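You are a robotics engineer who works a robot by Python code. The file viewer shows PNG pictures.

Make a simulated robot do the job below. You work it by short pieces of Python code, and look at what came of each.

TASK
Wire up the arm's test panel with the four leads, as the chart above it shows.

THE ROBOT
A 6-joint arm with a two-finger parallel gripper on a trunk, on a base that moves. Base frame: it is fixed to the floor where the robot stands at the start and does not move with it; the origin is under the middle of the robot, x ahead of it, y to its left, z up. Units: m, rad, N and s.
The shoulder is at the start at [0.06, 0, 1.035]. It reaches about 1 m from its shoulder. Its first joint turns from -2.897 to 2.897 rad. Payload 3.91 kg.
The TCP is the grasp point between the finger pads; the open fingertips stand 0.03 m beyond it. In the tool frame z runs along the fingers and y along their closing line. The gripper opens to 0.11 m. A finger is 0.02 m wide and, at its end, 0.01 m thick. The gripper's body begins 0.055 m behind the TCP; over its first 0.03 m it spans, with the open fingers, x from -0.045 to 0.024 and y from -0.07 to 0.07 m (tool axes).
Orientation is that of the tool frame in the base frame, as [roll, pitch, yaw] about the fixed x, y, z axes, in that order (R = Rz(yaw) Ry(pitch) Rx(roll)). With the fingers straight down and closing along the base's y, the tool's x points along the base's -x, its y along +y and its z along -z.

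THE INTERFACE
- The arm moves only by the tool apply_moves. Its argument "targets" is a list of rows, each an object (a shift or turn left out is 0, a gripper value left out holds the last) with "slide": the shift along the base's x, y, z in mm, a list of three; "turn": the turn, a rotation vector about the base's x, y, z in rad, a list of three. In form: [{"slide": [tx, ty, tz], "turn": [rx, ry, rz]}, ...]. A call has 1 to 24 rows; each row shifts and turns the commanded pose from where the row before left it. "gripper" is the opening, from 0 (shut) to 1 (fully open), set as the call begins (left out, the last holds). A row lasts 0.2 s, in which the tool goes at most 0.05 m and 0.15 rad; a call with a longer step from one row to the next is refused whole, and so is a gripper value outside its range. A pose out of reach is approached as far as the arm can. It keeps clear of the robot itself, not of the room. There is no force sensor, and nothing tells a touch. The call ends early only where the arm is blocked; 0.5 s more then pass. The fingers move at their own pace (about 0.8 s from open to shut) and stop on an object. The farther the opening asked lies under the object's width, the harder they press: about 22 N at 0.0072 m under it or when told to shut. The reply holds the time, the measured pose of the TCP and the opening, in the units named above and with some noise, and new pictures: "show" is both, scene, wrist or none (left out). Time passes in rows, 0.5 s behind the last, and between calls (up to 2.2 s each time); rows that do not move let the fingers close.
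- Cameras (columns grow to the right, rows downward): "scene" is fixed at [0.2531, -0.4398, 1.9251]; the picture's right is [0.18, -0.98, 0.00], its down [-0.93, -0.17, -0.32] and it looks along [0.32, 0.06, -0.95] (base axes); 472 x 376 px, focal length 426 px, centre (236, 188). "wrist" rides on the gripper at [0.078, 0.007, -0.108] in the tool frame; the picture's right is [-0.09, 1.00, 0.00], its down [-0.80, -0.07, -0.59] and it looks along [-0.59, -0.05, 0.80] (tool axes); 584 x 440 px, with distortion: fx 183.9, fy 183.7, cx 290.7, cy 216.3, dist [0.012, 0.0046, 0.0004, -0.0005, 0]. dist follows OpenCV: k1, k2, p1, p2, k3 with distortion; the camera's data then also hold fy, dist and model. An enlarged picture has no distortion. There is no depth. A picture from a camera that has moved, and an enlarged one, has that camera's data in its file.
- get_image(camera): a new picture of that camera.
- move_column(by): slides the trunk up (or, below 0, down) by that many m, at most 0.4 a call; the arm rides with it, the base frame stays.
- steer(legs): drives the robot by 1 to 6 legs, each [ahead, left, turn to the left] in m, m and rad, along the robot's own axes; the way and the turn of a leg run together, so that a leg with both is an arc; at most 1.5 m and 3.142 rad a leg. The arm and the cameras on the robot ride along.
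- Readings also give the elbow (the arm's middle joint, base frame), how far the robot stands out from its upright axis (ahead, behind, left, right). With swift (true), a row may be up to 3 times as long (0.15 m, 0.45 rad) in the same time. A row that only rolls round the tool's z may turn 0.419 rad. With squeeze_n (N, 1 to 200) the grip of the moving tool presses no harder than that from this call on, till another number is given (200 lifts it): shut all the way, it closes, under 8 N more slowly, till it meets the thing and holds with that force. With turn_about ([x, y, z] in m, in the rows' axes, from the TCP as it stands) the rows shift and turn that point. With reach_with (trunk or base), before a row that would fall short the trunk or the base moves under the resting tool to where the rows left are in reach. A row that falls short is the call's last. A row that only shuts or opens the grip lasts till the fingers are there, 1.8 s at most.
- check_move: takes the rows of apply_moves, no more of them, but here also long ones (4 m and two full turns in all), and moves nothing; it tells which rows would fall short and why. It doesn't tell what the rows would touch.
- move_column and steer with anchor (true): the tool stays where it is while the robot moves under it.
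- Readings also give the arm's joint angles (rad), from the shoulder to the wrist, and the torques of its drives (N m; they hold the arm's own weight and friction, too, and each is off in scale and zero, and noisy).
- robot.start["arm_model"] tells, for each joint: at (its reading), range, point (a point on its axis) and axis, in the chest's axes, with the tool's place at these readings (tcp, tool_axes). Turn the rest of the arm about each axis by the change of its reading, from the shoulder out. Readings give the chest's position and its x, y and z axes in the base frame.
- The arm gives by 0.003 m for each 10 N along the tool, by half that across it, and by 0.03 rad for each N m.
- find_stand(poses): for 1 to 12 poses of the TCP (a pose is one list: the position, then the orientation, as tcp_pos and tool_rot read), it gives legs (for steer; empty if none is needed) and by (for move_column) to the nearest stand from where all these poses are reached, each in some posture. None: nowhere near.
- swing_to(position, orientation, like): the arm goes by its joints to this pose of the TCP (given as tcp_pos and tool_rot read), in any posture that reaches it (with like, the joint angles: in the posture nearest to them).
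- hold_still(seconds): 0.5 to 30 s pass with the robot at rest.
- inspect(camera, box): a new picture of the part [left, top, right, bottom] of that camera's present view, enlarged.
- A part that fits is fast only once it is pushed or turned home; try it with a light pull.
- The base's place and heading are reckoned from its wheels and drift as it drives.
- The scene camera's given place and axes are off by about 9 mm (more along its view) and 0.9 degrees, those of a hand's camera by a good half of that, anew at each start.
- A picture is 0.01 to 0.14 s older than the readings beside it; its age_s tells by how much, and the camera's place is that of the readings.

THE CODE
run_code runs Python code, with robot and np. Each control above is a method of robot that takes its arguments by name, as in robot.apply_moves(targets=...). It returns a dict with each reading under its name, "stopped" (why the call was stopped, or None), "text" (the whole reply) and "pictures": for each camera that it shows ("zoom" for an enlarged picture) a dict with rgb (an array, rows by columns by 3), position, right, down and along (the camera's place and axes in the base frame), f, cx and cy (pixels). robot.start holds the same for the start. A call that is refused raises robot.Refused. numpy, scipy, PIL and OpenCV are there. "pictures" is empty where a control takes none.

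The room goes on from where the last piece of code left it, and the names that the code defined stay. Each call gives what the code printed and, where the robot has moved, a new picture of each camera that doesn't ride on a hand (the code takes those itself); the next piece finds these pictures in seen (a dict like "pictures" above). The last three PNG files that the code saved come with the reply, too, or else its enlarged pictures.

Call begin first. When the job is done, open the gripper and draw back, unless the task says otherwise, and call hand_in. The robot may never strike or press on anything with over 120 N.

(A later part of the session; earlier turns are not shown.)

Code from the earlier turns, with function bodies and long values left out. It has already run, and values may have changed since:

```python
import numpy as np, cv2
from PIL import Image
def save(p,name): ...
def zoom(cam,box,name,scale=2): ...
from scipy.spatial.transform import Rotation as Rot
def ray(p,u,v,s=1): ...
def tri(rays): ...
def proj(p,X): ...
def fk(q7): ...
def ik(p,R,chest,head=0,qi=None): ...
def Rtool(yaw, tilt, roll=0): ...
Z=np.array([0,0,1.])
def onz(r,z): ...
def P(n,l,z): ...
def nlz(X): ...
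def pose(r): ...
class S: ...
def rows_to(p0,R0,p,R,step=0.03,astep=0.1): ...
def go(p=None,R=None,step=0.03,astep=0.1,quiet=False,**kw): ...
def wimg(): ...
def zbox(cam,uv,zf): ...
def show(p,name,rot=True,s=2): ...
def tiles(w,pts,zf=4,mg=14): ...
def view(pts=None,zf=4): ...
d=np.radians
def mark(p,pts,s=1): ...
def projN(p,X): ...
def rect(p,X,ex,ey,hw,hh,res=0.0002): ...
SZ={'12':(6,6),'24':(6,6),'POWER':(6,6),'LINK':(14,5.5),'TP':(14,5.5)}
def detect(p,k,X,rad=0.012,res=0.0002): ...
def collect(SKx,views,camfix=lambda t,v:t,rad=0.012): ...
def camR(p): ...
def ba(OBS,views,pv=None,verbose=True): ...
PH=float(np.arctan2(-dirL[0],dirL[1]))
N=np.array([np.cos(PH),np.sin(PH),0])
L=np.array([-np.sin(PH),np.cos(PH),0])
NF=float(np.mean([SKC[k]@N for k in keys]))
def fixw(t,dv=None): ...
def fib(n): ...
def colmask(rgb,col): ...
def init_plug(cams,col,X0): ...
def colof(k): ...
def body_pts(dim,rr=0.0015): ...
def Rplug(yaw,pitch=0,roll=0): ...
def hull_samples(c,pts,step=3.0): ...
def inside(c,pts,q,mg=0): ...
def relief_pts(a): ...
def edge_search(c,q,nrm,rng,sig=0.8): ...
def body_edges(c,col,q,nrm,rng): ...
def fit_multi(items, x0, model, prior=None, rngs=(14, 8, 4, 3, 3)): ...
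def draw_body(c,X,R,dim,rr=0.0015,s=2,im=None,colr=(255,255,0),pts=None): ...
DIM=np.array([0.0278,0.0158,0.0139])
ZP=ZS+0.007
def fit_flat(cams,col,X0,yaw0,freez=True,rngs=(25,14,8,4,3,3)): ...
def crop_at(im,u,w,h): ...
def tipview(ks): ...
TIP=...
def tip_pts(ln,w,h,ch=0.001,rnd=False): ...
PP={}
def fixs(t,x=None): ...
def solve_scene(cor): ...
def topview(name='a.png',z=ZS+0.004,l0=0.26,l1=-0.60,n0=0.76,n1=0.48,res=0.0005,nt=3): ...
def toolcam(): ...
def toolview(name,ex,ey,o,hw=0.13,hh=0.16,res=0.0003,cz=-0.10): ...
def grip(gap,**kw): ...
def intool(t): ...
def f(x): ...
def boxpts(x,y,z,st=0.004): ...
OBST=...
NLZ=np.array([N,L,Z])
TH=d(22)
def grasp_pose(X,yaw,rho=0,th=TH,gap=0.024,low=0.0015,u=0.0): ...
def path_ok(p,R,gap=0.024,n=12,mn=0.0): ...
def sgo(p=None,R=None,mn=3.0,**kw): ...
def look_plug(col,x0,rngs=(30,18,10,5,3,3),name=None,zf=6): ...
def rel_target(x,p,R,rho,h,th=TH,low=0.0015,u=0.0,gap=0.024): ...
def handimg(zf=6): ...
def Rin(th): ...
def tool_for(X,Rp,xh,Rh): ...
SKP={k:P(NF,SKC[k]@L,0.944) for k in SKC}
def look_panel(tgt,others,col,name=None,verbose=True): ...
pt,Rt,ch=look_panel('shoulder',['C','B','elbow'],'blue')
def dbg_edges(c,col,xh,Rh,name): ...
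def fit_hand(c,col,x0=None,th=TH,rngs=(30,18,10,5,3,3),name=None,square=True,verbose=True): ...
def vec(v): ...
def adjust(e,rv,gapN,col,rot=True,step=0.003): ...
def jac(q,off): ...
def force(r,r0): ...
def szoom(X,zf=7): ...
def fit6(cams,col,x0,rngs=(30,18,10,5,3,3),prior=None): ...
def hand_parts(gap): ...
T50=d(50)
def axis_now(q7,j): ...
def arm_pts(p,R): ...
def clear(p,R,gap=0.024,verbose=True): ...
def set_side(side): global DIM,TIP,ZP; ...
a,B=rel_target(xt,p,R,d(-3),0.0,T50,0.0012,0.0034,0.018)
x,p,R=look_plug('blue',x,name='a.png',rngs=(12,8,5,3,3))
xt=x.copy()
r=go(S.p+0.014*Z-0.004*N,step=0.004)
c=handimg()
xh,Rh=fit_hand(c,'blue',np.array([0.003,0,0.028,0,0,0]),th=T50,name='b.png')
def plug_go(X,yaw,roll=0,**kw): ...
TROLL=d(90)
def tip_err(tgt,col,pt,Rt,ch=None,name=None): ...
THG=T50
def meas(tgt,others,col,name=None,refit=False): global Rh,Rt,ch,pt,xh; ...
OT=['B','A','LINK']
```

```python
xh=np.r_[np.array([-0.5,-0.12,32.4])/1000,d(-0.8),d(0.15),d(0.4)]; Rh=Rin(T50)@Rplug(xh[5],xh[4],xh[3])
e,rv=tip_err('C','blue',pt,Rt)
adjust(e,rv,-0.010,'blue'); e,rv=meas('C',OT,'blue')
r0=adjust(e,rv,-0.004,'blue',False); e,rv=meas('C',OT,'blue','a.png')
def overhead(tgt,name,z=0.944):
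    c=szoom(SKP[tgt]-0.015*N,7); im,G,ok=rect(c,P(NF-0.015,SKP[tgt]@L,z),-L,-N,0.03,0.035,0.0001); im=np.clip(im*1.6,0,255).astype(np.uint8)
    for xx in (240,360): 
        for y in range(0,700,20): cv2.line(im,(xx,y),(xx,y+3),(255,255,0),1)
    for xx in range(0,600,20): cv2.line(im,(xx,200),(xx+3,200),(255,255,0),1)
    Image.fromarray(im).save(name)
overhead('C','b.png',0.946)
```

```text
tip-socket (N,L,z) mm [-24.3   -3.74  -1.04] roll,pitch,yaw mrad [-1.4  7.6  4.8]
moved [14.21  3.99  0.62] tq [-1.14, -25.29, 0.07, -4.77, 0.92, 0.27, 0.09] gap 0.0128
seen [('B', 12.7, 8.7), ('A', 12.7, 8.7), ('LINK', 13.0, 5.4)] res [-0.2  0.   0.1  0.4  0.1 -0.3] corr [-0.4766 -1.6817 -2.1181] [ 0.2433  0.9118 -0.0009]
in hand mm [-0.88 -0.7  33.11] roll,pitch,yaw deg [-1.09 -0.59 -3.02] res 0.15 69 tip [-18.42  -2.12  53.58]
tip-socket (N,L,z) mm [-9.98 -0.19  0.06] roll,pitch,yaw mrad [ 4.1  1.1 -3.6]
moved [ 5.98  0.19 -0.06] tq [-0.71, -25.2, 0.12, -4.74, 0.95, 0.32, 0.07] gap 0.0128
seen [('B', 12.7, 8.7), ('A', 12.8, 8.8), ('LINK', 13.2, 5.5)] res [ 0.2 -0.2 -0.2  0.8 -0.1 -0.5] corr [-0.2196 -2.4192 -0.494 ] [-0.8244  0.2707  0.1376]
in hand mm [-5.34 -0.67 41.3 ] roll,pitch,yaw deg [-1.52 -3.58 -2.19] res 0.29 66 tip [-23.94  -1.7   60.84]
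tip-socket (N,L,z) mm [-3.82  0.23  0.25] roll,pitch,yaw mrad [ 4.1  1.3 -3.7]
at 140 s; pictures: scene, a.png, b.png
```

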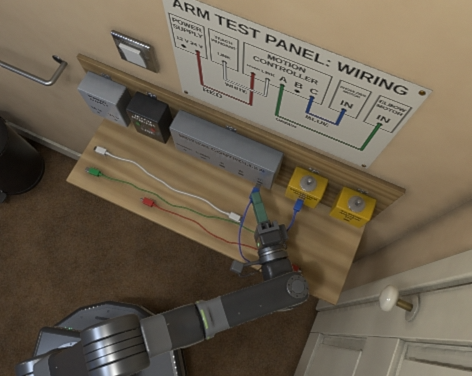

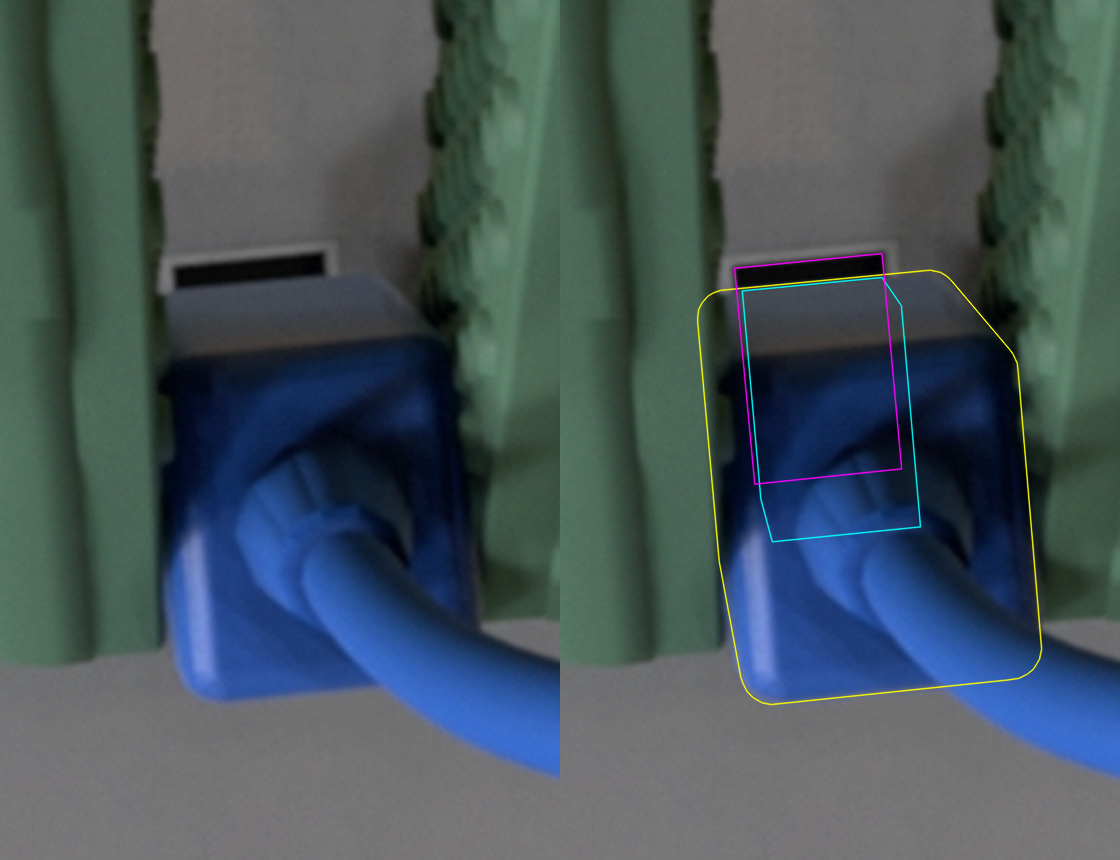

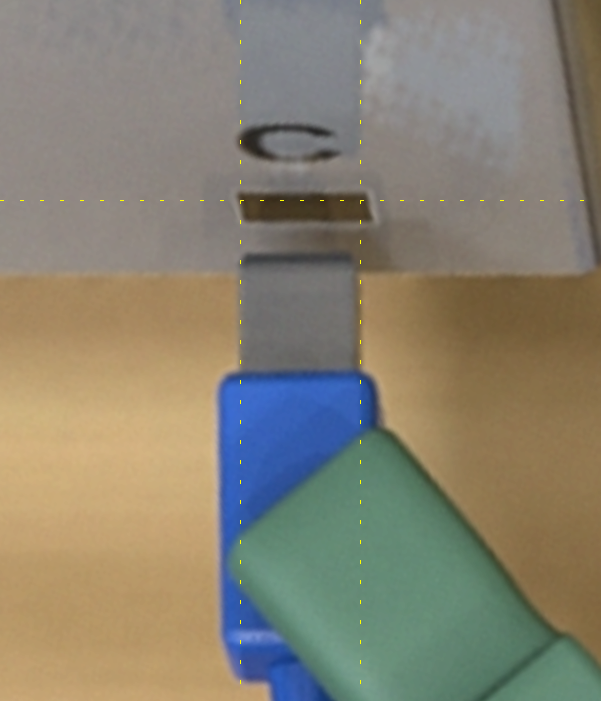

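```python
def meas2(tgt,others,col,name=None):
    global pt,Rt,ch
    pt,Rt,ch=look_panel(tgt,others,col,verbose=False); return tip_err(tgt,col,pt,Rt,ch,name)
r=adjust(e*[1,0.7,0.7],rv,0.001,'blue',False,step=0.0015); force(r,r0); e,rv=meas2('C',OT,'blue')
for i in range(3):
    r=go(S.p+0.0035*N,step=0.001,quiet=True); F=force(r,r0); e,rv=meas2('C',OT,'blue','a.png')
    if F[0]>13: break
overhead('C','b.png',0.946)
```

```text
moved [ 4.82 -0.16 -0.17] tq [-0.8, -24.98, 0.13, -4.96, 0.92, 0.31, 0.09] gap 0.0128
push force est (N,L,z) [ 0.2  0.  -0. ]
tip-socket (N,L,z) mm [ 0.68  0.25 -0.46] roll,pitch,yaw mrad [ 3.7  0.5 -2.9]
push force est (N,L,z) [ 0.6  0.5 -0.2]
tip-socket (N,L,z) mm [ 3.7   0.23 -0.05] roll,pitch,yaw mrad [ 4.1 -0.2 -3.6]
push force est (N,L,z) [5.4 1.6 0.3]
tip-socket (N,L,z) mm [ 6.    0.05 -0.01] roll,pitch,yaw mrad [ 3.8  0.9 -2.4]
push force est (N,L,z) [ 5.7 -0.2  0.8]
tip-socket (N,L,z) mm [ 8.43 -0.16  0.04] roll,pitch,yaw mrad [2.9 4.5 0.1]
at 145 s; pictures: scene, a.png, b.png
```

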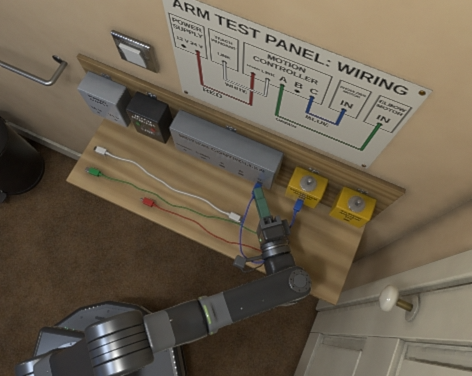

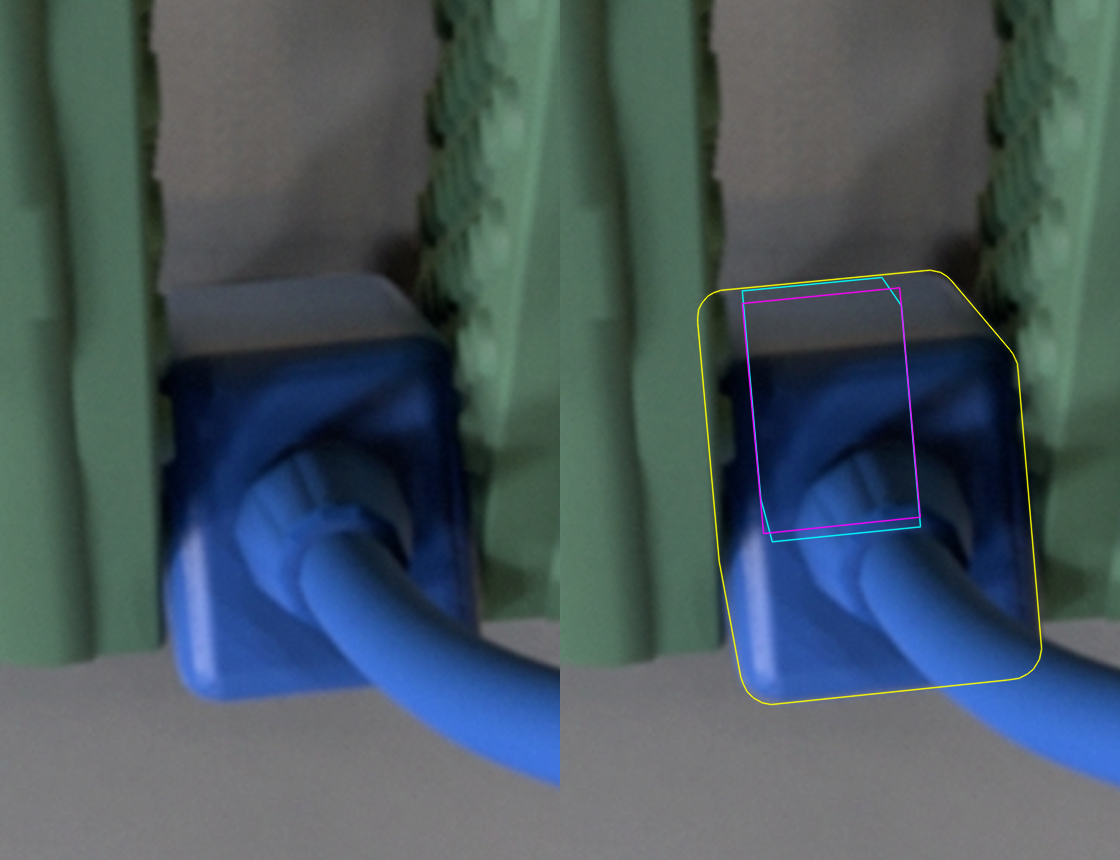

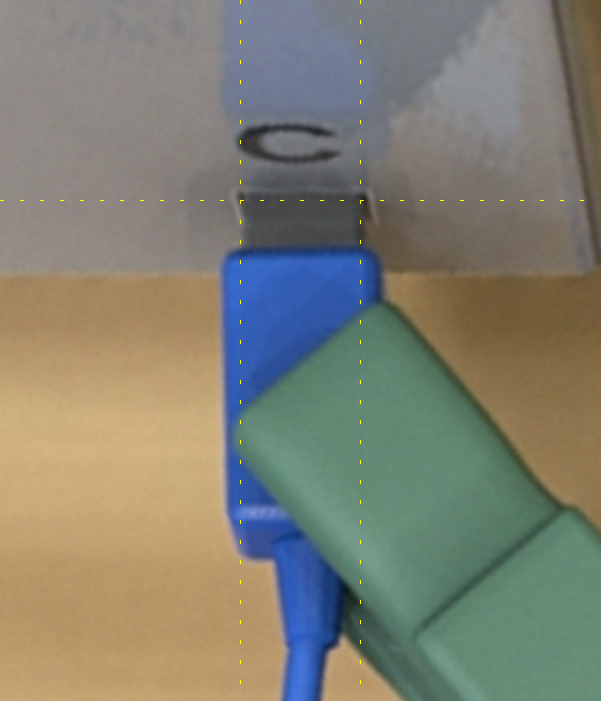

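```python
def push_home(tgt,col,maxn=8,step=0.0025,Fmax=22,dmin=None):
    global e,rv,r
    last=e[0]; dmin=TIP[col][0]-0.0015 if dmin is None else dmin
    for i in range(maxn):
        r=go(S.p+step*N,step=0.001,quiet=True); F=force(r,r0); e,rv=meas2(tgt,OT,col,'a.png')
        if F[0]>Fmax: print('load limit'); break
        if e[0]-last<0.0005 and e[0]>dmin and F[0]>12: print('home'); break
        last=e[0]
push_home('C','blue'); overhead('C','b.png',0.951)
```

```text
push force est (N,L,z) [10.1 -0.1  0.5]
tip-socket (N,L,z) mm [ 9.46 -0.14  0.1 ] roll,pitch,yaw mrad [3.3 2.4 2.7]
push force est (N,L,z) [11.   0.  -1.5]
tip-socket (N,L,z) mm [11.58 -0.3   0.09] roll,pitch,yaw mrad [ 5.  -1.   2.4]
push force est (N,L,z) [10.5  1.4 -1.4]
tip-socket (N,L,z) mm [14.22 -0.01  0.04] roll,pitch,yaw mrad [ 5.  -0.1  1.7]
push force est (N,L,z) [15.8  2.1 -1.4]
tip-socket (N,L,z) mm [14.8   0.03  0.04] roll,pitch,yaw mrad [4.7 0.2 3.1]
push force est (N,L,z) [21.7 -0.1  0.3]
tip-socket (N,L,z) mm [14.36 -0.18  0.12] roll,pitch,yaw mrad [3.5 3.5 6.2]
home
at 149 s; pictures: scene, a.png, b.png
```

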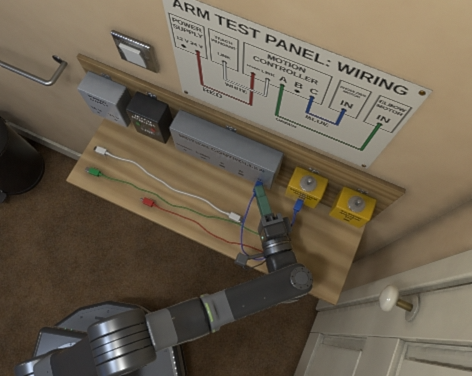

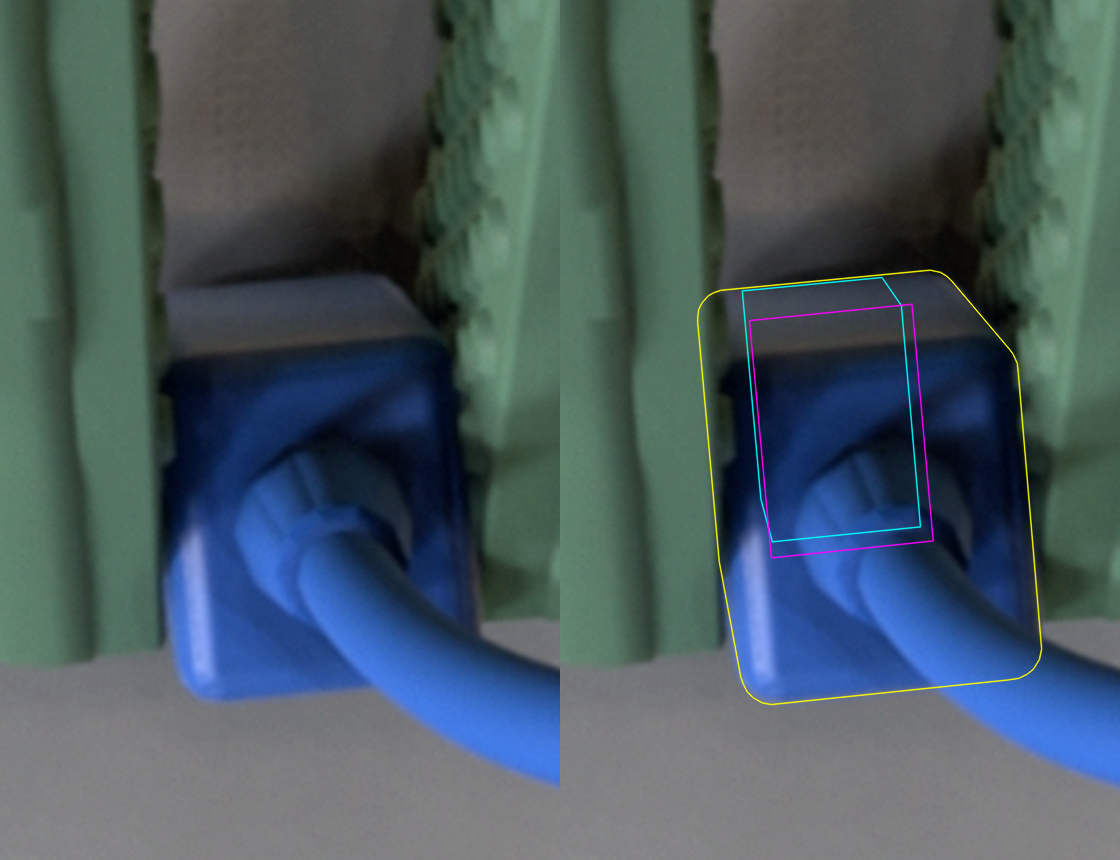

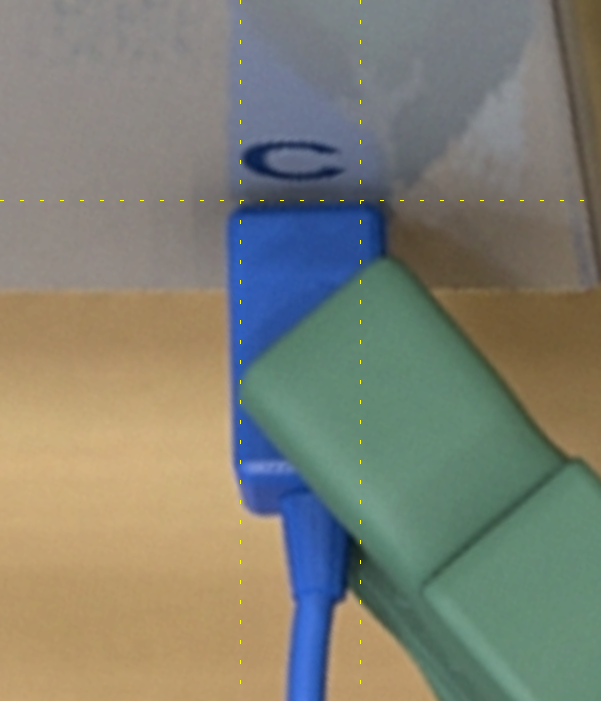

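```python
def pull_test(tgt,col,first):
    global e,rv,r
    r=go(S.p-first*N,step=0.0015,quiet=True); F=force(r,r0); e,rv=meas2(tgt,OT,col); n=0
    while F[0]>-2.5 and n<5:
        r=go(S.p-0.0012*N,step=0.0012,quiet=True); F=force(r,r0); e,rv=meas2(tgt,OT,col); n+=1
    r=go(S.p+0.0022*N,step=0.0012,quiet=True); F=force(r,r0); e,rv=meas2(tgt,OT,col)
pull_test('C','blue',0.008)
grip(0.025)
go(S.p-0.028*S.R[:,2]+0.002*Z,step=0.007); show(szoom(P(0.6,-0.32,0.93),3.5),'c.png',rot=False)
```

```text
push force est (N,L,z) [0.5 2.6 0.3]
tip-socket (N,L,z) mm [14.18 -0.32  0.11] roll,pitch,yaw mrad [ 4.4  1.1 -7.3]
push force est (N,L,z) [-2.1  1.9  0.6]
tip-socket (N,L,z) mm [14.38 -0.24  0.15] roll,pitch,yaw mrad [ 3.7  1.3 -8.1]
push force est (N,L,z) [-8.2  2.9  0.9]
tip-socket (N,L,z) mm [14.34 -0.26  0.12] roll,pitch,yaw mrad [  3.7  -0.  -13.9]
push force est (N,L,z) [0.5 3.7 0.4]
tip-socket (N,L,z) mm [15.13  0.08  0.08] roll,pitch,yaw mrad [ 3.5  0.8 -7.8]
gap 0.0251 None
at [ 0.6258 -0.3044  0.9462] err mm [-2.6514 -1.435  -0.2688] rot mrad [5.1661 2.6357 5.1596] gap 0.0251 q [1.11, 0.799, 0.0, 0.941, 1.583, 1.529, -0.154]
at 153 s; pictures: scene, c.png
```

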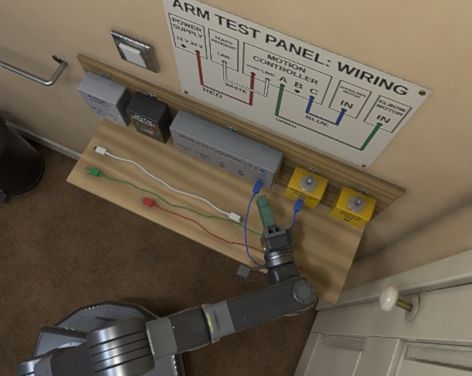

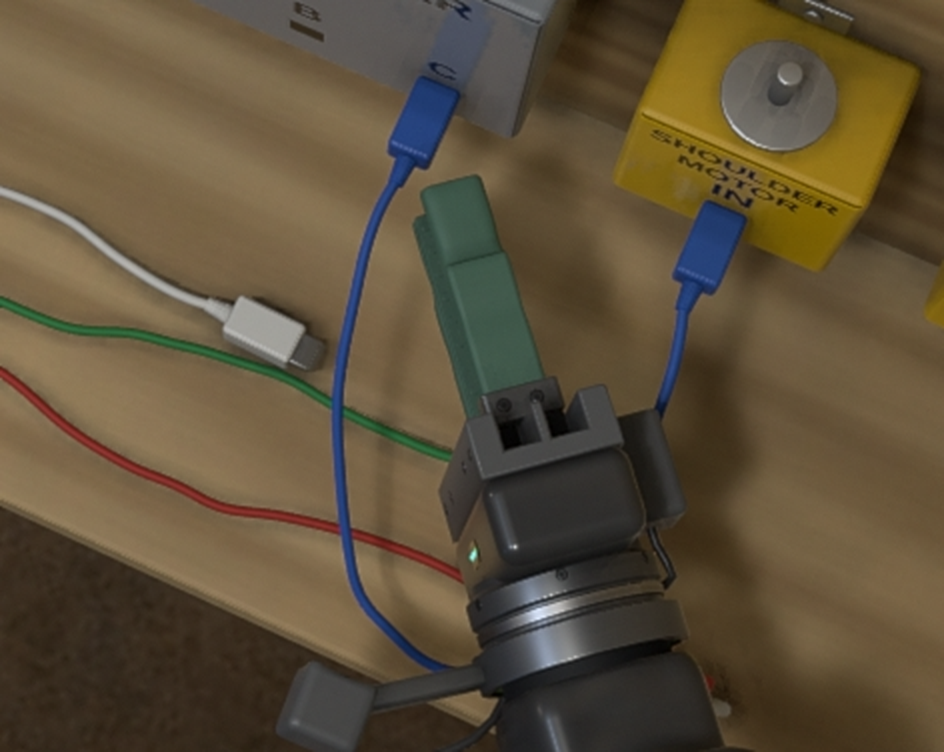

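```python
OBST['plug_C']=([0.64,-0.278,0.936],[0.69,-0.260,0.952]); set_side(False); TROLL=0; THG=TH
go(S.p+0.10*Z,step=0.015)
sgo(P(0.52,-0.22,1.08),Rtool(PH,d(35),d(40)))
sgo(P(0.52,-0.15,1.03),Rtool(PH,TH)); show(wimg(),'b.png')
sgo(P(0.45,0.15,1.08),Rtool(PH,TH))
T=topview()
```

```text
at [ 0.6268 -0.3043  1.0473] err mm [-1.6349 -1.3533  0.8312] rot mrad [3.8913 4.1765 5.192 ] gap 0.0251 q [1.108, 0.714, 0.0, 0.803, 1.573, 1.527, 0.072]
at [ 0.5179 -0.2206  1.0808] err mm [-2.1138 -0.6228  0.8   ] rot mrad [-0.312   7.7207 -0.7463] gap 0.0251 q [0.979, 0.372, 0.0, 0.908, 0.881, 1.658, -0.291]
at [ 0.5193 -0.1499  1.0312] err mm [-0.7315  0.062   1.2   ] rot mrad [-2.4077  7.9724 -0.9595] gap 0.0251 q [0.531, 0.232, 0.0, 1.164, 0.093, 1.379, -0.255]
at [0.4493 0.1487 1.0788] err mm [-0.6573 -1.2668 -1.2   ] rot mrad [-0.3817  6.9722  0.8508] gap 0.0251 q [-0.307, 0.066, 0.0, 1.257, -0.206, 1.499, 0.567]
at 164 s; pictures: scene, b.png, a.png
```

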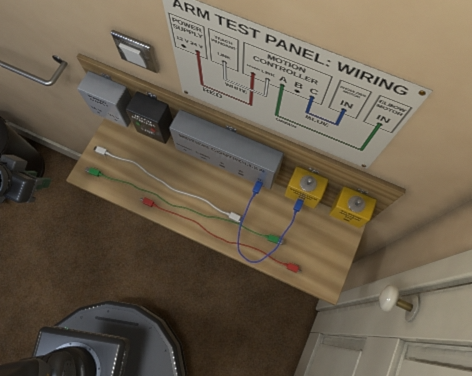

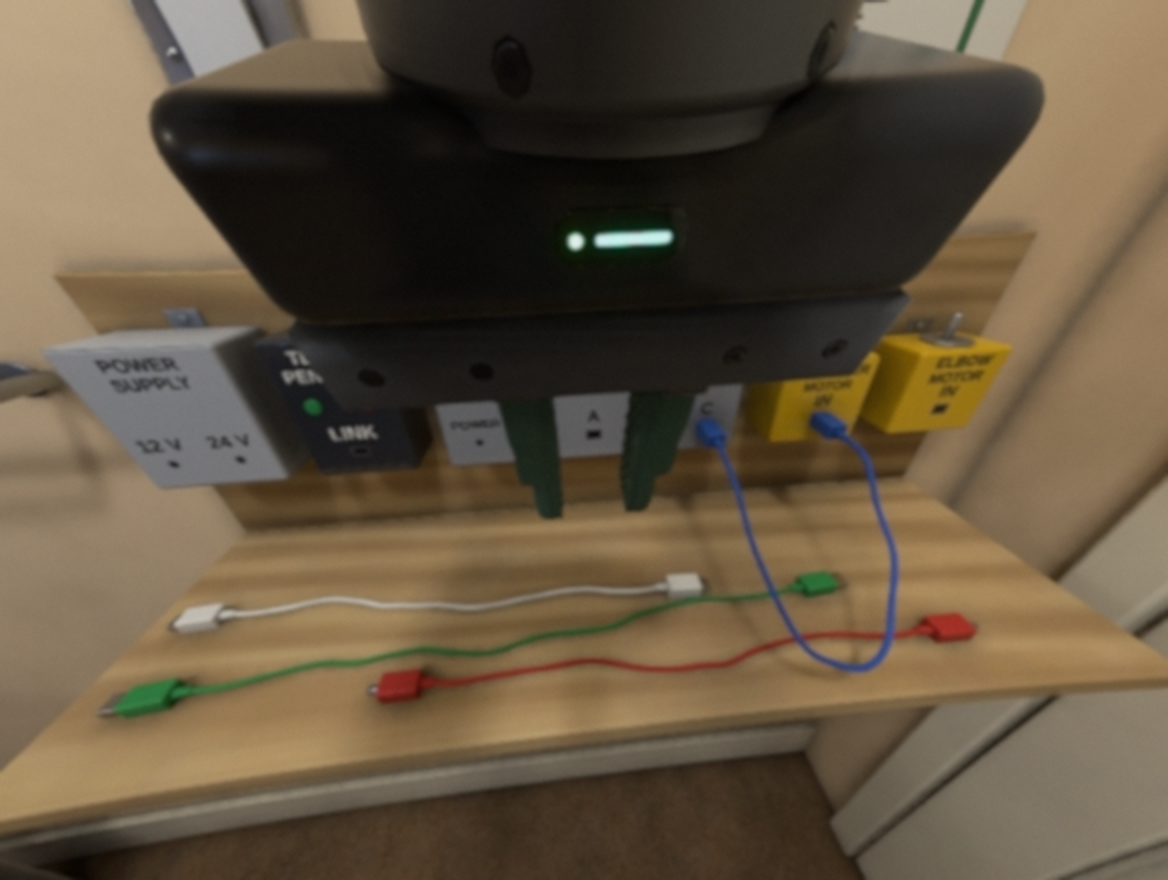

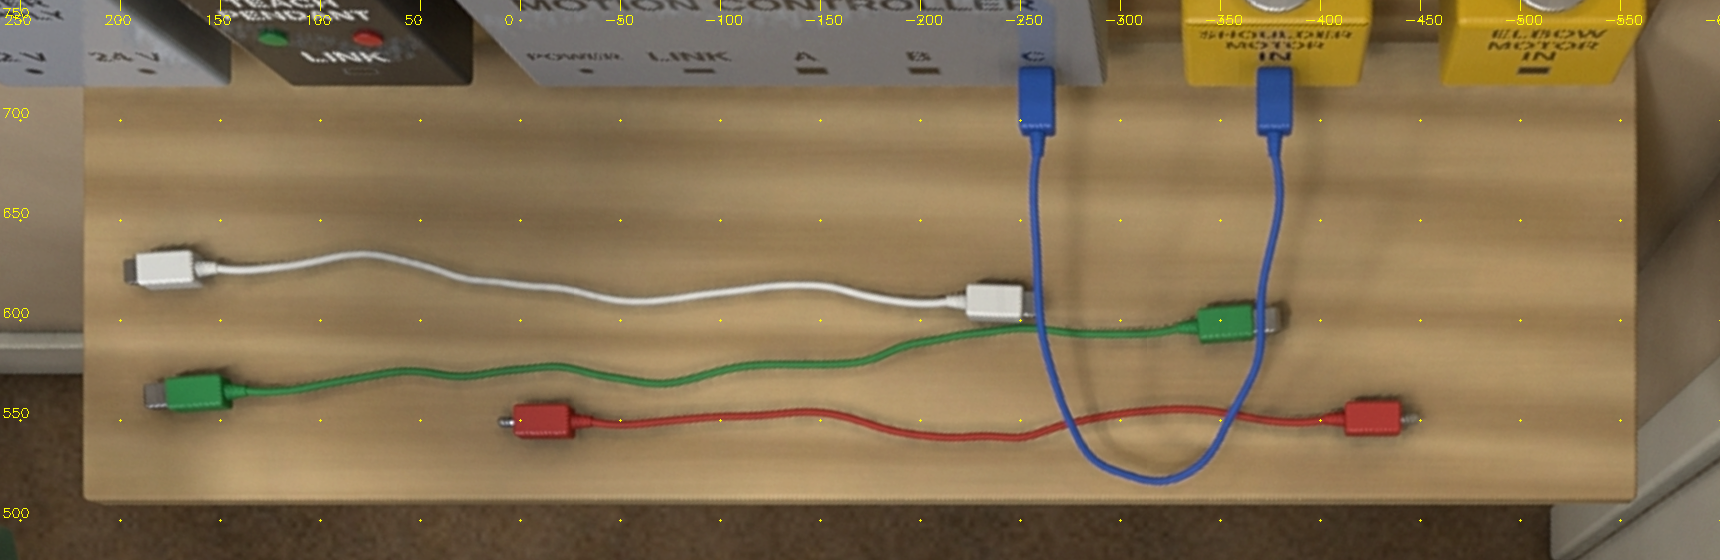

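```python
def scene_plug(col,n,l,yaw,side=False):
    set_side(side); X=P(n,l,ZP); c=szoom(X); x,e,k=fit_flat([c],col,X,PH+d(yaw),False,rngs=(40,25,14,8))
    print(col,nlz(x[:3])*1000,'yaw',round(np.degrees(x[3]-PH),1),'res',round(e,2),k); return x
def hover(x,col,rho=0,th=TH,u=0.0,dyaw=0,h=0.04,gap=0.024,via=0.05,**kw):
    pg,Rg,up=grasp_pose(x[:3],x[3]+dyaw,rho,th,gap,u=u); clear(pg,Rg,gap)
    sgo(pg+(h+0.11)*up-via*N,Rg,**kw); sgo(pg+h*up,Rg,step=0.02)
    return look_plug(col,x,name='a.png')
def descend(x,p,R,col,rho=0,th=TH,u=0.0,dyaw=0,low=0.0015,gap=0.024):
    yaw=x[3]+dyaw
    for h,st,rot in ((0.014,0.01,True),(0.003,0.004,False),(0.0,0.002,False)):
        xt=x.copy(); xt[3]=yaw; a,B=rel_target(xt,p,R,rho,h,th,low,u,gap); r=go(a,B if rot else S.R,step=st,quiet=True); print('tq',r['joint torques'])
        x,p,R=look_plug(col,x,name='b.png',rngs=(14,8,5,3,3))
    xt=x.copy(); xt[3]=yaw; rel_target(xt,p,R,rho,0,th,low,u,gap)
    return x,p,R
def close_lift(col,th=TH,x0=None,lift=0.012,name='c.png'):
    global xh,Rh
    grip(0.0); go(S.p+lift*Z,step=0.004,quiet=True); c=handimg(); xh,Rh=fit_hand(c,col,x0,th=th,name=name); print('gap',S.last['finger_gap'])
x=scene_plug('red',0.549,-0.013,90)
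grip(0.024)
x,p,R=hover(x,'red')
x,p,R=descend(x,p,R,'red')
```

```text
red [548.6914 -13.442  826.    ] yaw 90.3 res 0.02 70
gap 0.0237 None
[(1.5, 'fing', 'shelf'), (76.6, 'rail', 'shelf'), (77.0, 'hous', 'boxes'), (79.5, 'arm', 'boxes')] [ 0.39  0.51  1.26  0.38  1.43 -1.75]
at [ 0.4971 -0.0255  1.0008] err mm [-1.6107 -0.8623 -1.2616] rot mrad [-3.9782  1.4622 -0.5117] gap 0.0237 q [0.405, 0.311, 0.0, 1.105, 0.384, 1.766, -1.634]
at [ 0.5466 -0.0266  0.8922] err mm [-2.1204 -1.9411  0.1384] rot mrad [-3.9782  1.4622 -0.5117] gap 0.0237 q [0.394, 0.468, 0.0, 1.203, 0.377, 1.525, -1.717]
plug [550.588  -13.0623 826.0777] yaw 90.14 res 0.35 157 in tool [10.2283 -3.779  65.7927]
to go mm [  3.5779   3.8416 -24.8042] mrad [ 1.4148 -2.9955  0.1954]
tq [-0.86, -17.93, 0.14, -4.96, -0.47, 0.09, 0.08]
plug [549.9819 -14.3577 825.8243] yaw 90.23 res 0.3 167 in tool [ 5.1638 -0.1432 40.5159]
to go mm [  0.0618  -1.0047 -10.4795] mrad [ 3.9612 -2.0582 -0.2091]
tq [-0.66, -19.51, 0.19, -4.55, -0.45, 0.26, 0.1]
plug [550.2012 -13.6042 825.3243] yaw 90.43 res 0.36 166 in tool [ 0.4145  0.1501 31.4303]
to go mm [-0.2223  0.0595 -3.2704] mrad [ 3.1274 -2.3891 -0.157 ]
tq [-0.67, -18.73, 0.13, -4.57, -0.43, 0.09, 0.03]
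plug [552.2109 -12.4874 825.8552] yaw 90.39 res 0.3 170 in tool [ 0.1139 -0.1966 28.7218]
to go mm [ 0.124  -0.6873 -0.6529] mrad [ 3.868  -2.9544  0.458 ]
at 174 s; pictures: scene, a.png, b.png
```

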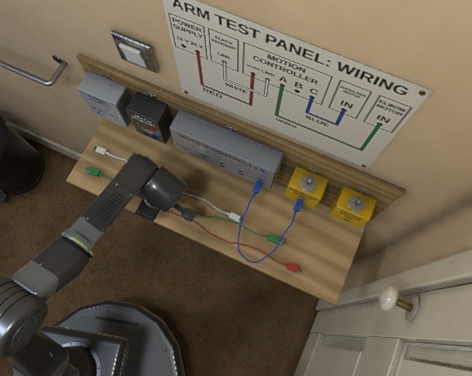

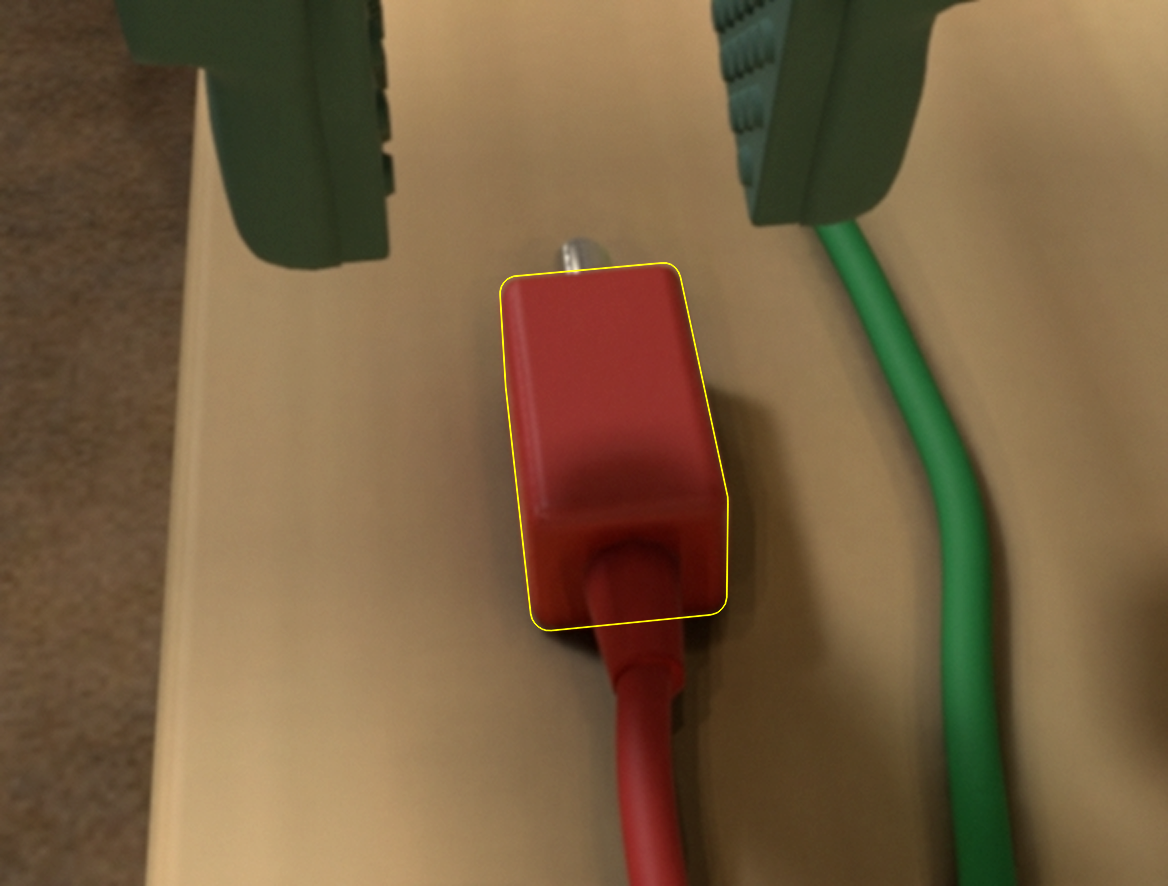

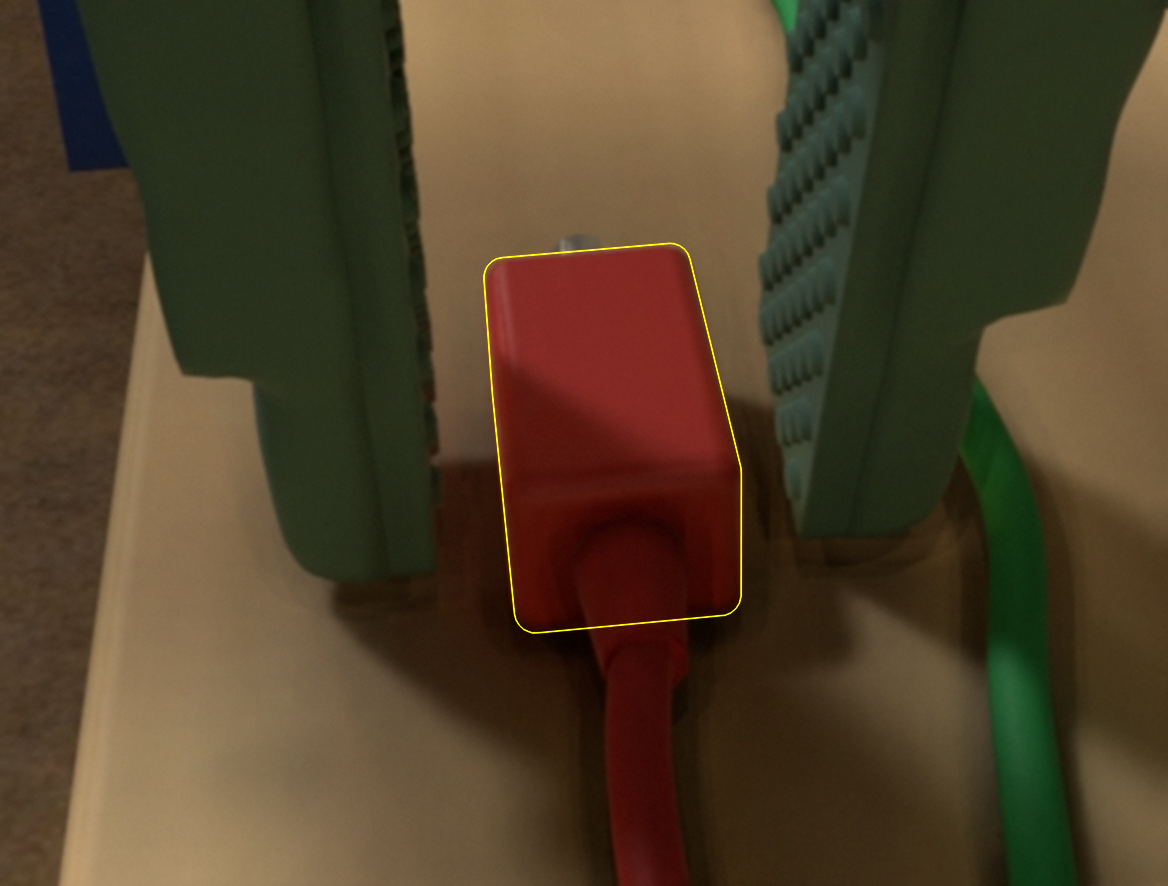

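```python
close_lift('red',lift=0.008)
plug_go(P(0.538,0.05,ZP+0.008),PH+d(90),step=0.008)
plug_go(P(0.537,0.112,ZP+0.008),PH+d(90),step=0.008)
r=plug_go(P(0.537,0.11,ZP+0.0005),PH+d(90),step=0.003,mn=0); print(r['joint torques'])
grip(0.022); go(S.p+0.04*Z,step=0.01)
sgo(P(0.45,0.15,1.05),Rtool(PH+d(30),TH)); T=topview()
```

```text
gap 0.0149 None
in hand mm [-0.33 -0.07 28.66] roll,pitch,yaw deg [ 0.43 -1.03  0.58] res 0.19 121 tip [-21.8    0.17  36.89]
gap 0.0149
at [0.5343 0.039  0.86  ] err mm [-3.3549 -0.4357 -0.6406] rot mrad [-1.9894  0.69   -4.1663] gap 0.0149 q [0.255, 0.433, 0.0, 1.34, 0.374, 1.363, -1.611]
at [0.5343 0.1018 0.8597] err mm [-2.3655  0.3656 -0.9406] rot mrad [-1.9894  0.69   -4.1663] gap 0.0149 q [0.124, 0.424, 0.0, 1.353, 0.372, 1.311, -1.491]
at [0.5332 0.1004 0.8529] err mm [-3.4105  0.924  -0.2406] rot mrad [ 0.0016 -0.2628 -5.5235] gap 0.0149 q [0.129, 0.431, 0.0, 1.363, 0.375, 1.297, -1.503]
[-0.79, -16.46, 0.11, -4.21, -0.51, 0.21, 0.08]
gap 0.022 None
at [0.5348 0.0994 0.8922] err mm [-1.7766 -0.0661 -0.9406] rot mrad [-5.0069 -1.1507 -4.8784] gap 0.022 q [0.126, 0.398, 0.0, 1.295, 0.358, 1.388, -1.461]
at [0.4477 0.1498 1.0509] err mm [-2.3186 -0.1804  0.9   ] rot mrad [-2.7645  1.8374 -2.0058] gap 0.022 q [-0.204, 0.042, 0.0, 1.323, 0.014, 1.398, -0.038]
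at 186 s; pictures: scene, c.png, a.png
```

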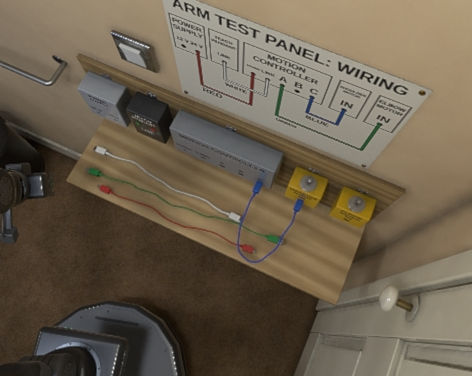

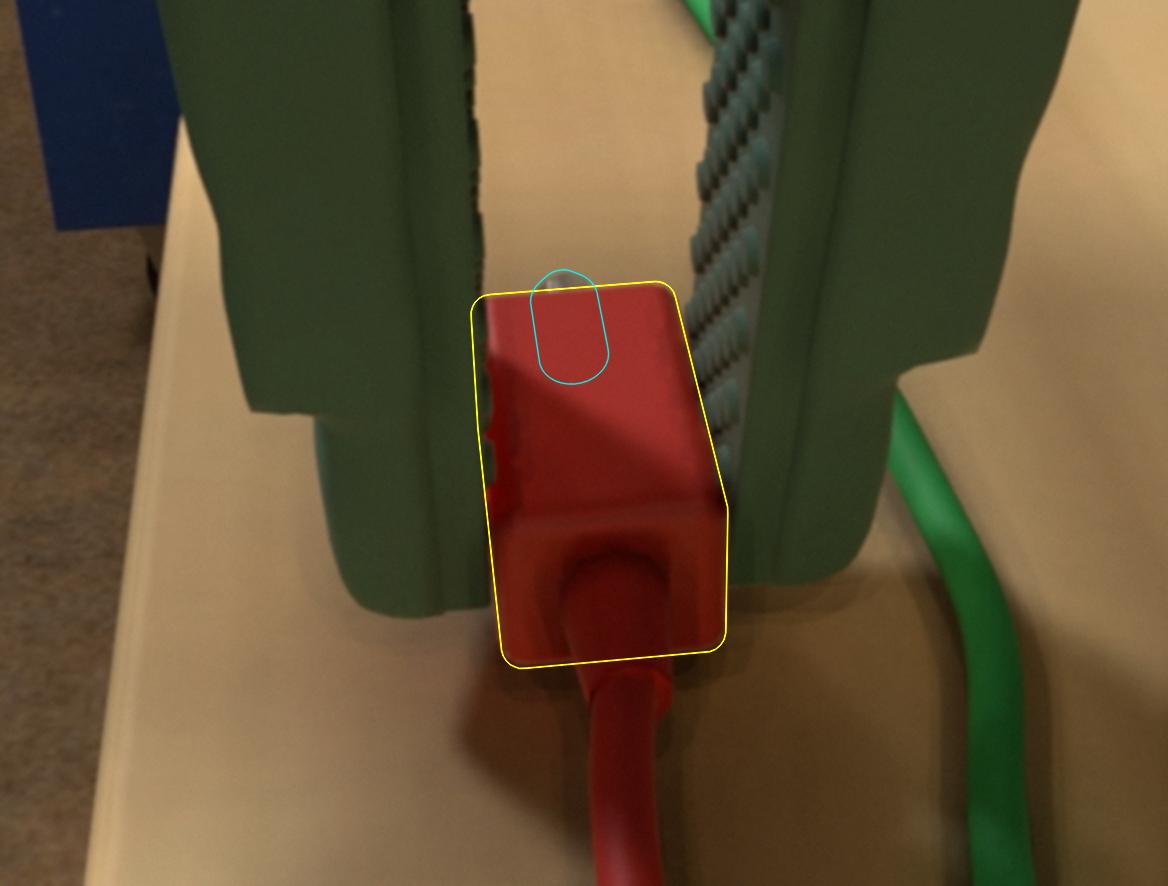

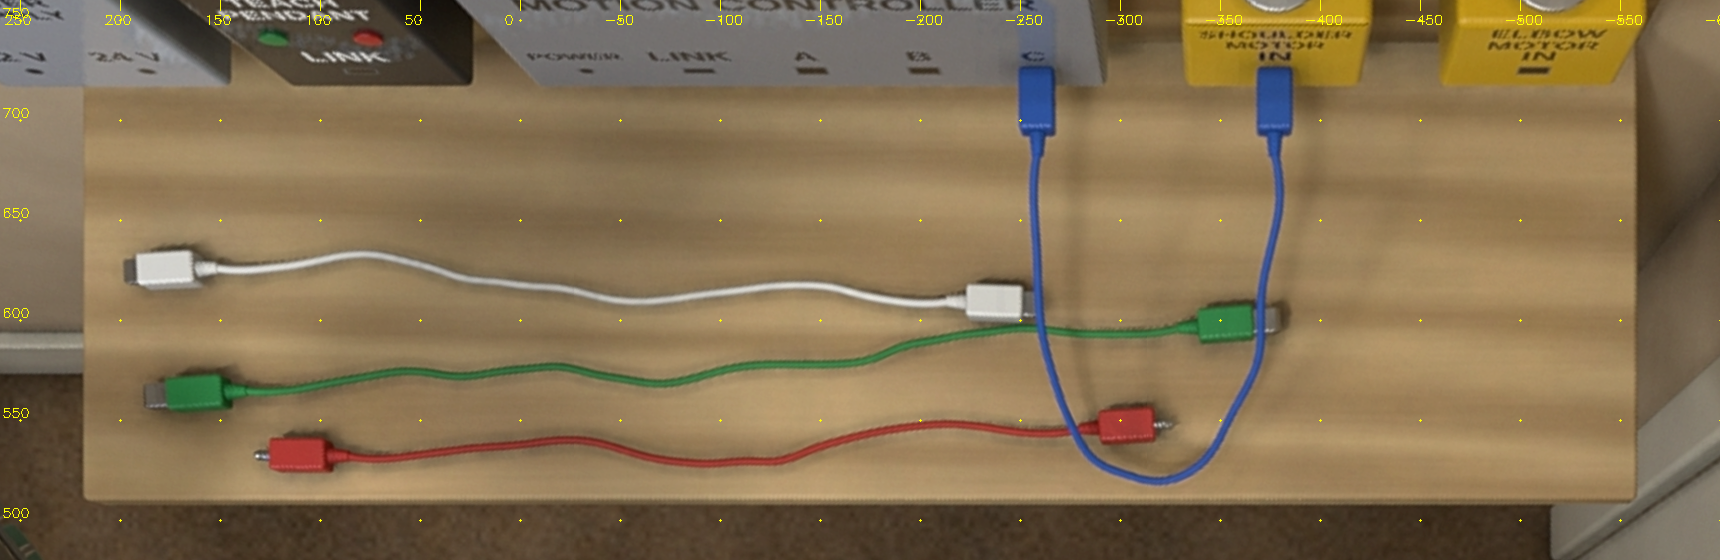

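```python
from skimage.morphology import skeletonize
```

```text
Traceback (most recent call last):
  File "code58", line 2, in <module>
    from skimage.morphology import skeletonize
ModuleNotFoundError: No module named 'skimage'
at 186 s; pictures: none, as the robot has not moved
```

```python
cS=szoom(P(0.59,-0.32,0.89),4)
sgo(P(0.56,-0.15,1.0),Rtool(PH-d(75),TH))
p,R,w=toolcam(); cW=fixw(zbox('wrist',proj(w,P(0.59,-0.32,0.88)),2.5))
sgo(P(0.56,-0.3,1.07),Rtool(PH-d(10),d(15)))
p,R,w=toolcam(); cW2=fixw(zbox('wrist',proj(w,P(0.57,-0.32,0.88)),2.0))
def carve(cams,col,nr,lr,zr,st=0.002):
    G=np.stack(np.meshgrid(np.arange(*nr,st),np.arange(*lr,st),np.arange(*zr,st),indexing='ij'),-1).reshape(-1,3); X=G@NLZ; ok=np.ones(len(X),bool)
    for c in cams:
        m=cv2.dilate(colmask(c['rgb'],col).astype(np.uint8),np.ones((5,5),np.uint8)); uv=np.round(projN(c,X)).astype(int)
        ins=(uv[:,0]>=0)&(uv[:,0]<m.shape[1])&(uv[:,1]>=0)&(uv[:,1]<m.shape[0]); v=np.zeros(len(X),bool); v[ins]=m[uv[ins,1],uv[ins,0]]>0; ok&=v
    return G[ok]
Q=carve([cS,cW,cW2],'blue',(0.48,0.69),(-0.40,-0.24),(0.82,0.96))
for n in np.arange(0.49,0.68,0.015):
    for side,m in (('left',Q[:,1]>-0.32),('right',Q[:,1]<=-0.32)):
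        q=Q[m&(np.abs(Q[:,0]-n)<0.003)]
        print(round(n,3),side,np.median(q,0)[1:] if len(q) else None,end=' | ')
    print()
show(cW,'a.png',s=1.5); show(cW2,'b.png',s=1.5)
```

```text
at [ 0.5569 -0.1507  1.0009] err mm [-3.0678 -0.7475  0.9   ] rot mrad [ 9.05    0.8888 -0.411 ] gap 0.022 q [0.347, 0.405, 0.0, 1.115, -0.354, 1.497, 1.244]
at [ 0.5573 -0.3001  1.0693] err mm [-2.7335 -0.0724 -0.7   ] rot mrad [ 2.1115  8.5615 -4.3141] gap 0.022 q [0.757, 0.562, 0.0, 0.599, 0.075, 1.738, -0.278]
0.49 left None | 0.49 right None | 
0.505 left None | 0.505 right None | 
0.52 left [-0.3    0.858] | 0.52 right [-0.332  0.845] | 
0.535 left [-0.282  0.87 ] | 0.535 right None | 
0.55 left None | 0.55 right None | 
0.565 left [-0.27   0.901] | 0.565 right [-0.368  0.895] | 
0.58 left [-0.268  0.912] | 0.58 right [-0.368  0.906] | 
0.595 left [-0.266  0.922] | 0.595 right [-0.37   0.918] | 
0.61 left None | 0.61 right None | 
0.625 left None | 0.625 right None | 
0.64 left [-0.268  0.942] | 0.64 right None | 
0.655 left [-0.268  0.946] | 0.655 right None | 
0.67 left [-0.268  0.944] | 0.67 right None |
at 194 s; pictures: scene, a.png, b.png
```

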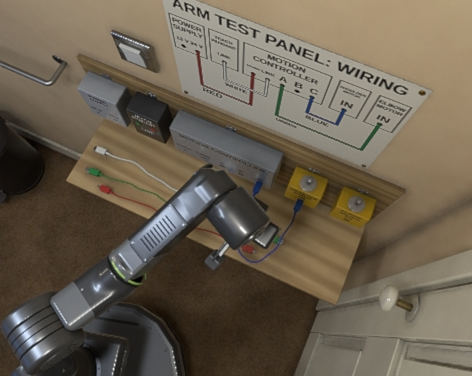

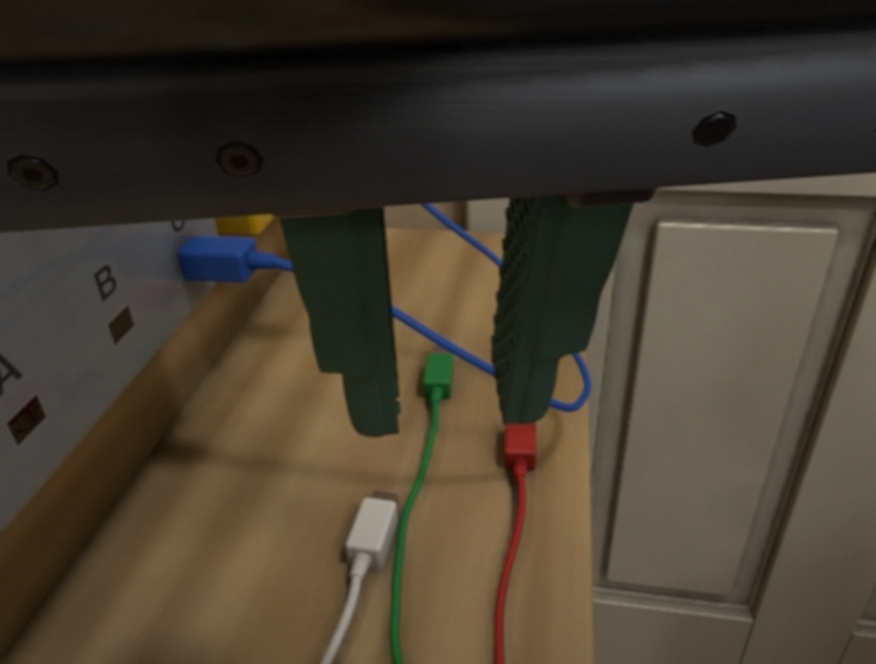

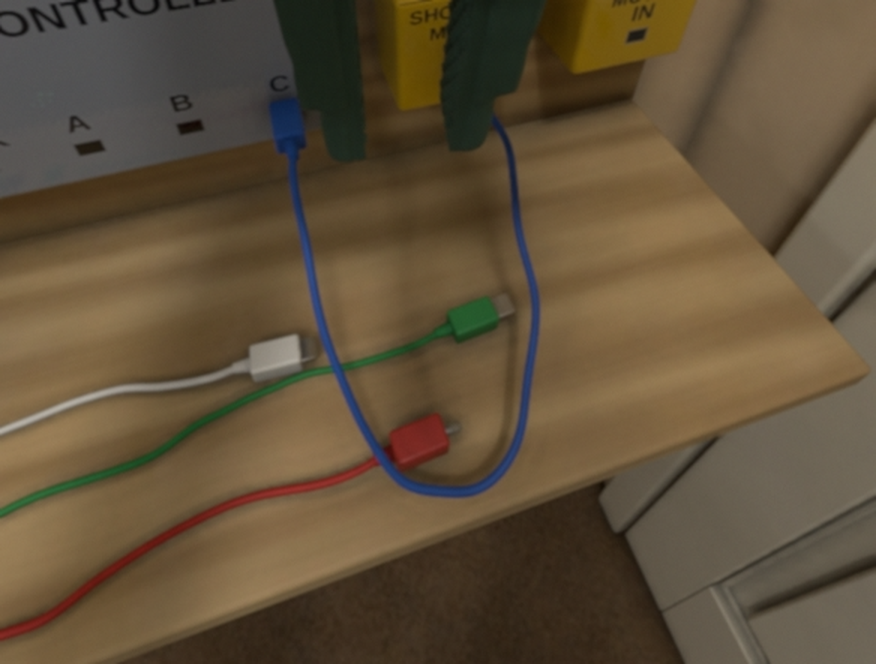

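```python
x=np.r_[PP['greenR'][:2],ZP,PP['greenR'][3]]
grip(0.024)
pg,Rg,up=grasp_pose(x[:3],x[3]+d(8),0); clear(pg,Rg); clear(pg+0.03*Z,Rg); clear(pg+0.06*Z,Rg)
sgo(pg+0.14*Z+0.005*L,Rg)
sgo(pg+0.04*Z+0.003*L,Rg,step=0.015)
x,p,R=look_plug('green',x,name='a.png'); show(wimg(),'b.png')
```

```text
gap 0.0243 None
[(-0.4, 'hous', 'plug_C'), (1.5, 'fing', 'shelf'), (21.1, 'rail', 'plug_C'), (24.3, 'neck', 'plug_C')] [ 0.67  0.71  1.07 -0.34  1.16  1.07]
[(-0.5, 'hous', 'plug_C'), (6.7, 'rail', 'plug_C'), (22.1, 'bump', 'plug_sh'), (29.2, 'arm', 'boxes')] [ 0.67  0.69  1.01 -0.33  1.23  1.05]
[(14.9, 'rail', 'plug_C'), (18.5, 'hous', 'plug_C'), (29.5, 'fing', 'plug_sh'), (33.8, 'hous', 'motors')] [ 0.67  0.68  0.94 -0.33  1.31  1.02]
at [ 0.5931 -0.3381  0.9917] err mm [-1.8905 -1.1737 -0.3616] rot mrad [ 4.9785  0.4924 -1.6864] gap 0.0243 q [0.667, 0.663, 0.0, 0.747, -0.312, 1.511, 0.958]
Traceback (most recent call last):
  File "code60", line 6, in <module>
    sgo(pg+0.04*Z+0.003*L,Rg,step=0.015)
    ~~~^^^^^^^^^^^^^^^^^^^^^^^^^^^^^^^^^
  File "code22", line 11, in sgo
    w_=path_ok(p,R,mn=mn); return go(p,R,**kw)
  File "code22", line 7, in path_ok
    if worst[0]<mn: raise RuntimeError('clearance %s'%(worst,))
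                    ^^^^^^^^^^^^^^^^^^^^^^^^^^^^^^^^^^^^^^^^^^^
RuntimeError: clearance (np.float64(-0.5), 'hous', 'plug_C')
at 198 s; pictures: scene
```

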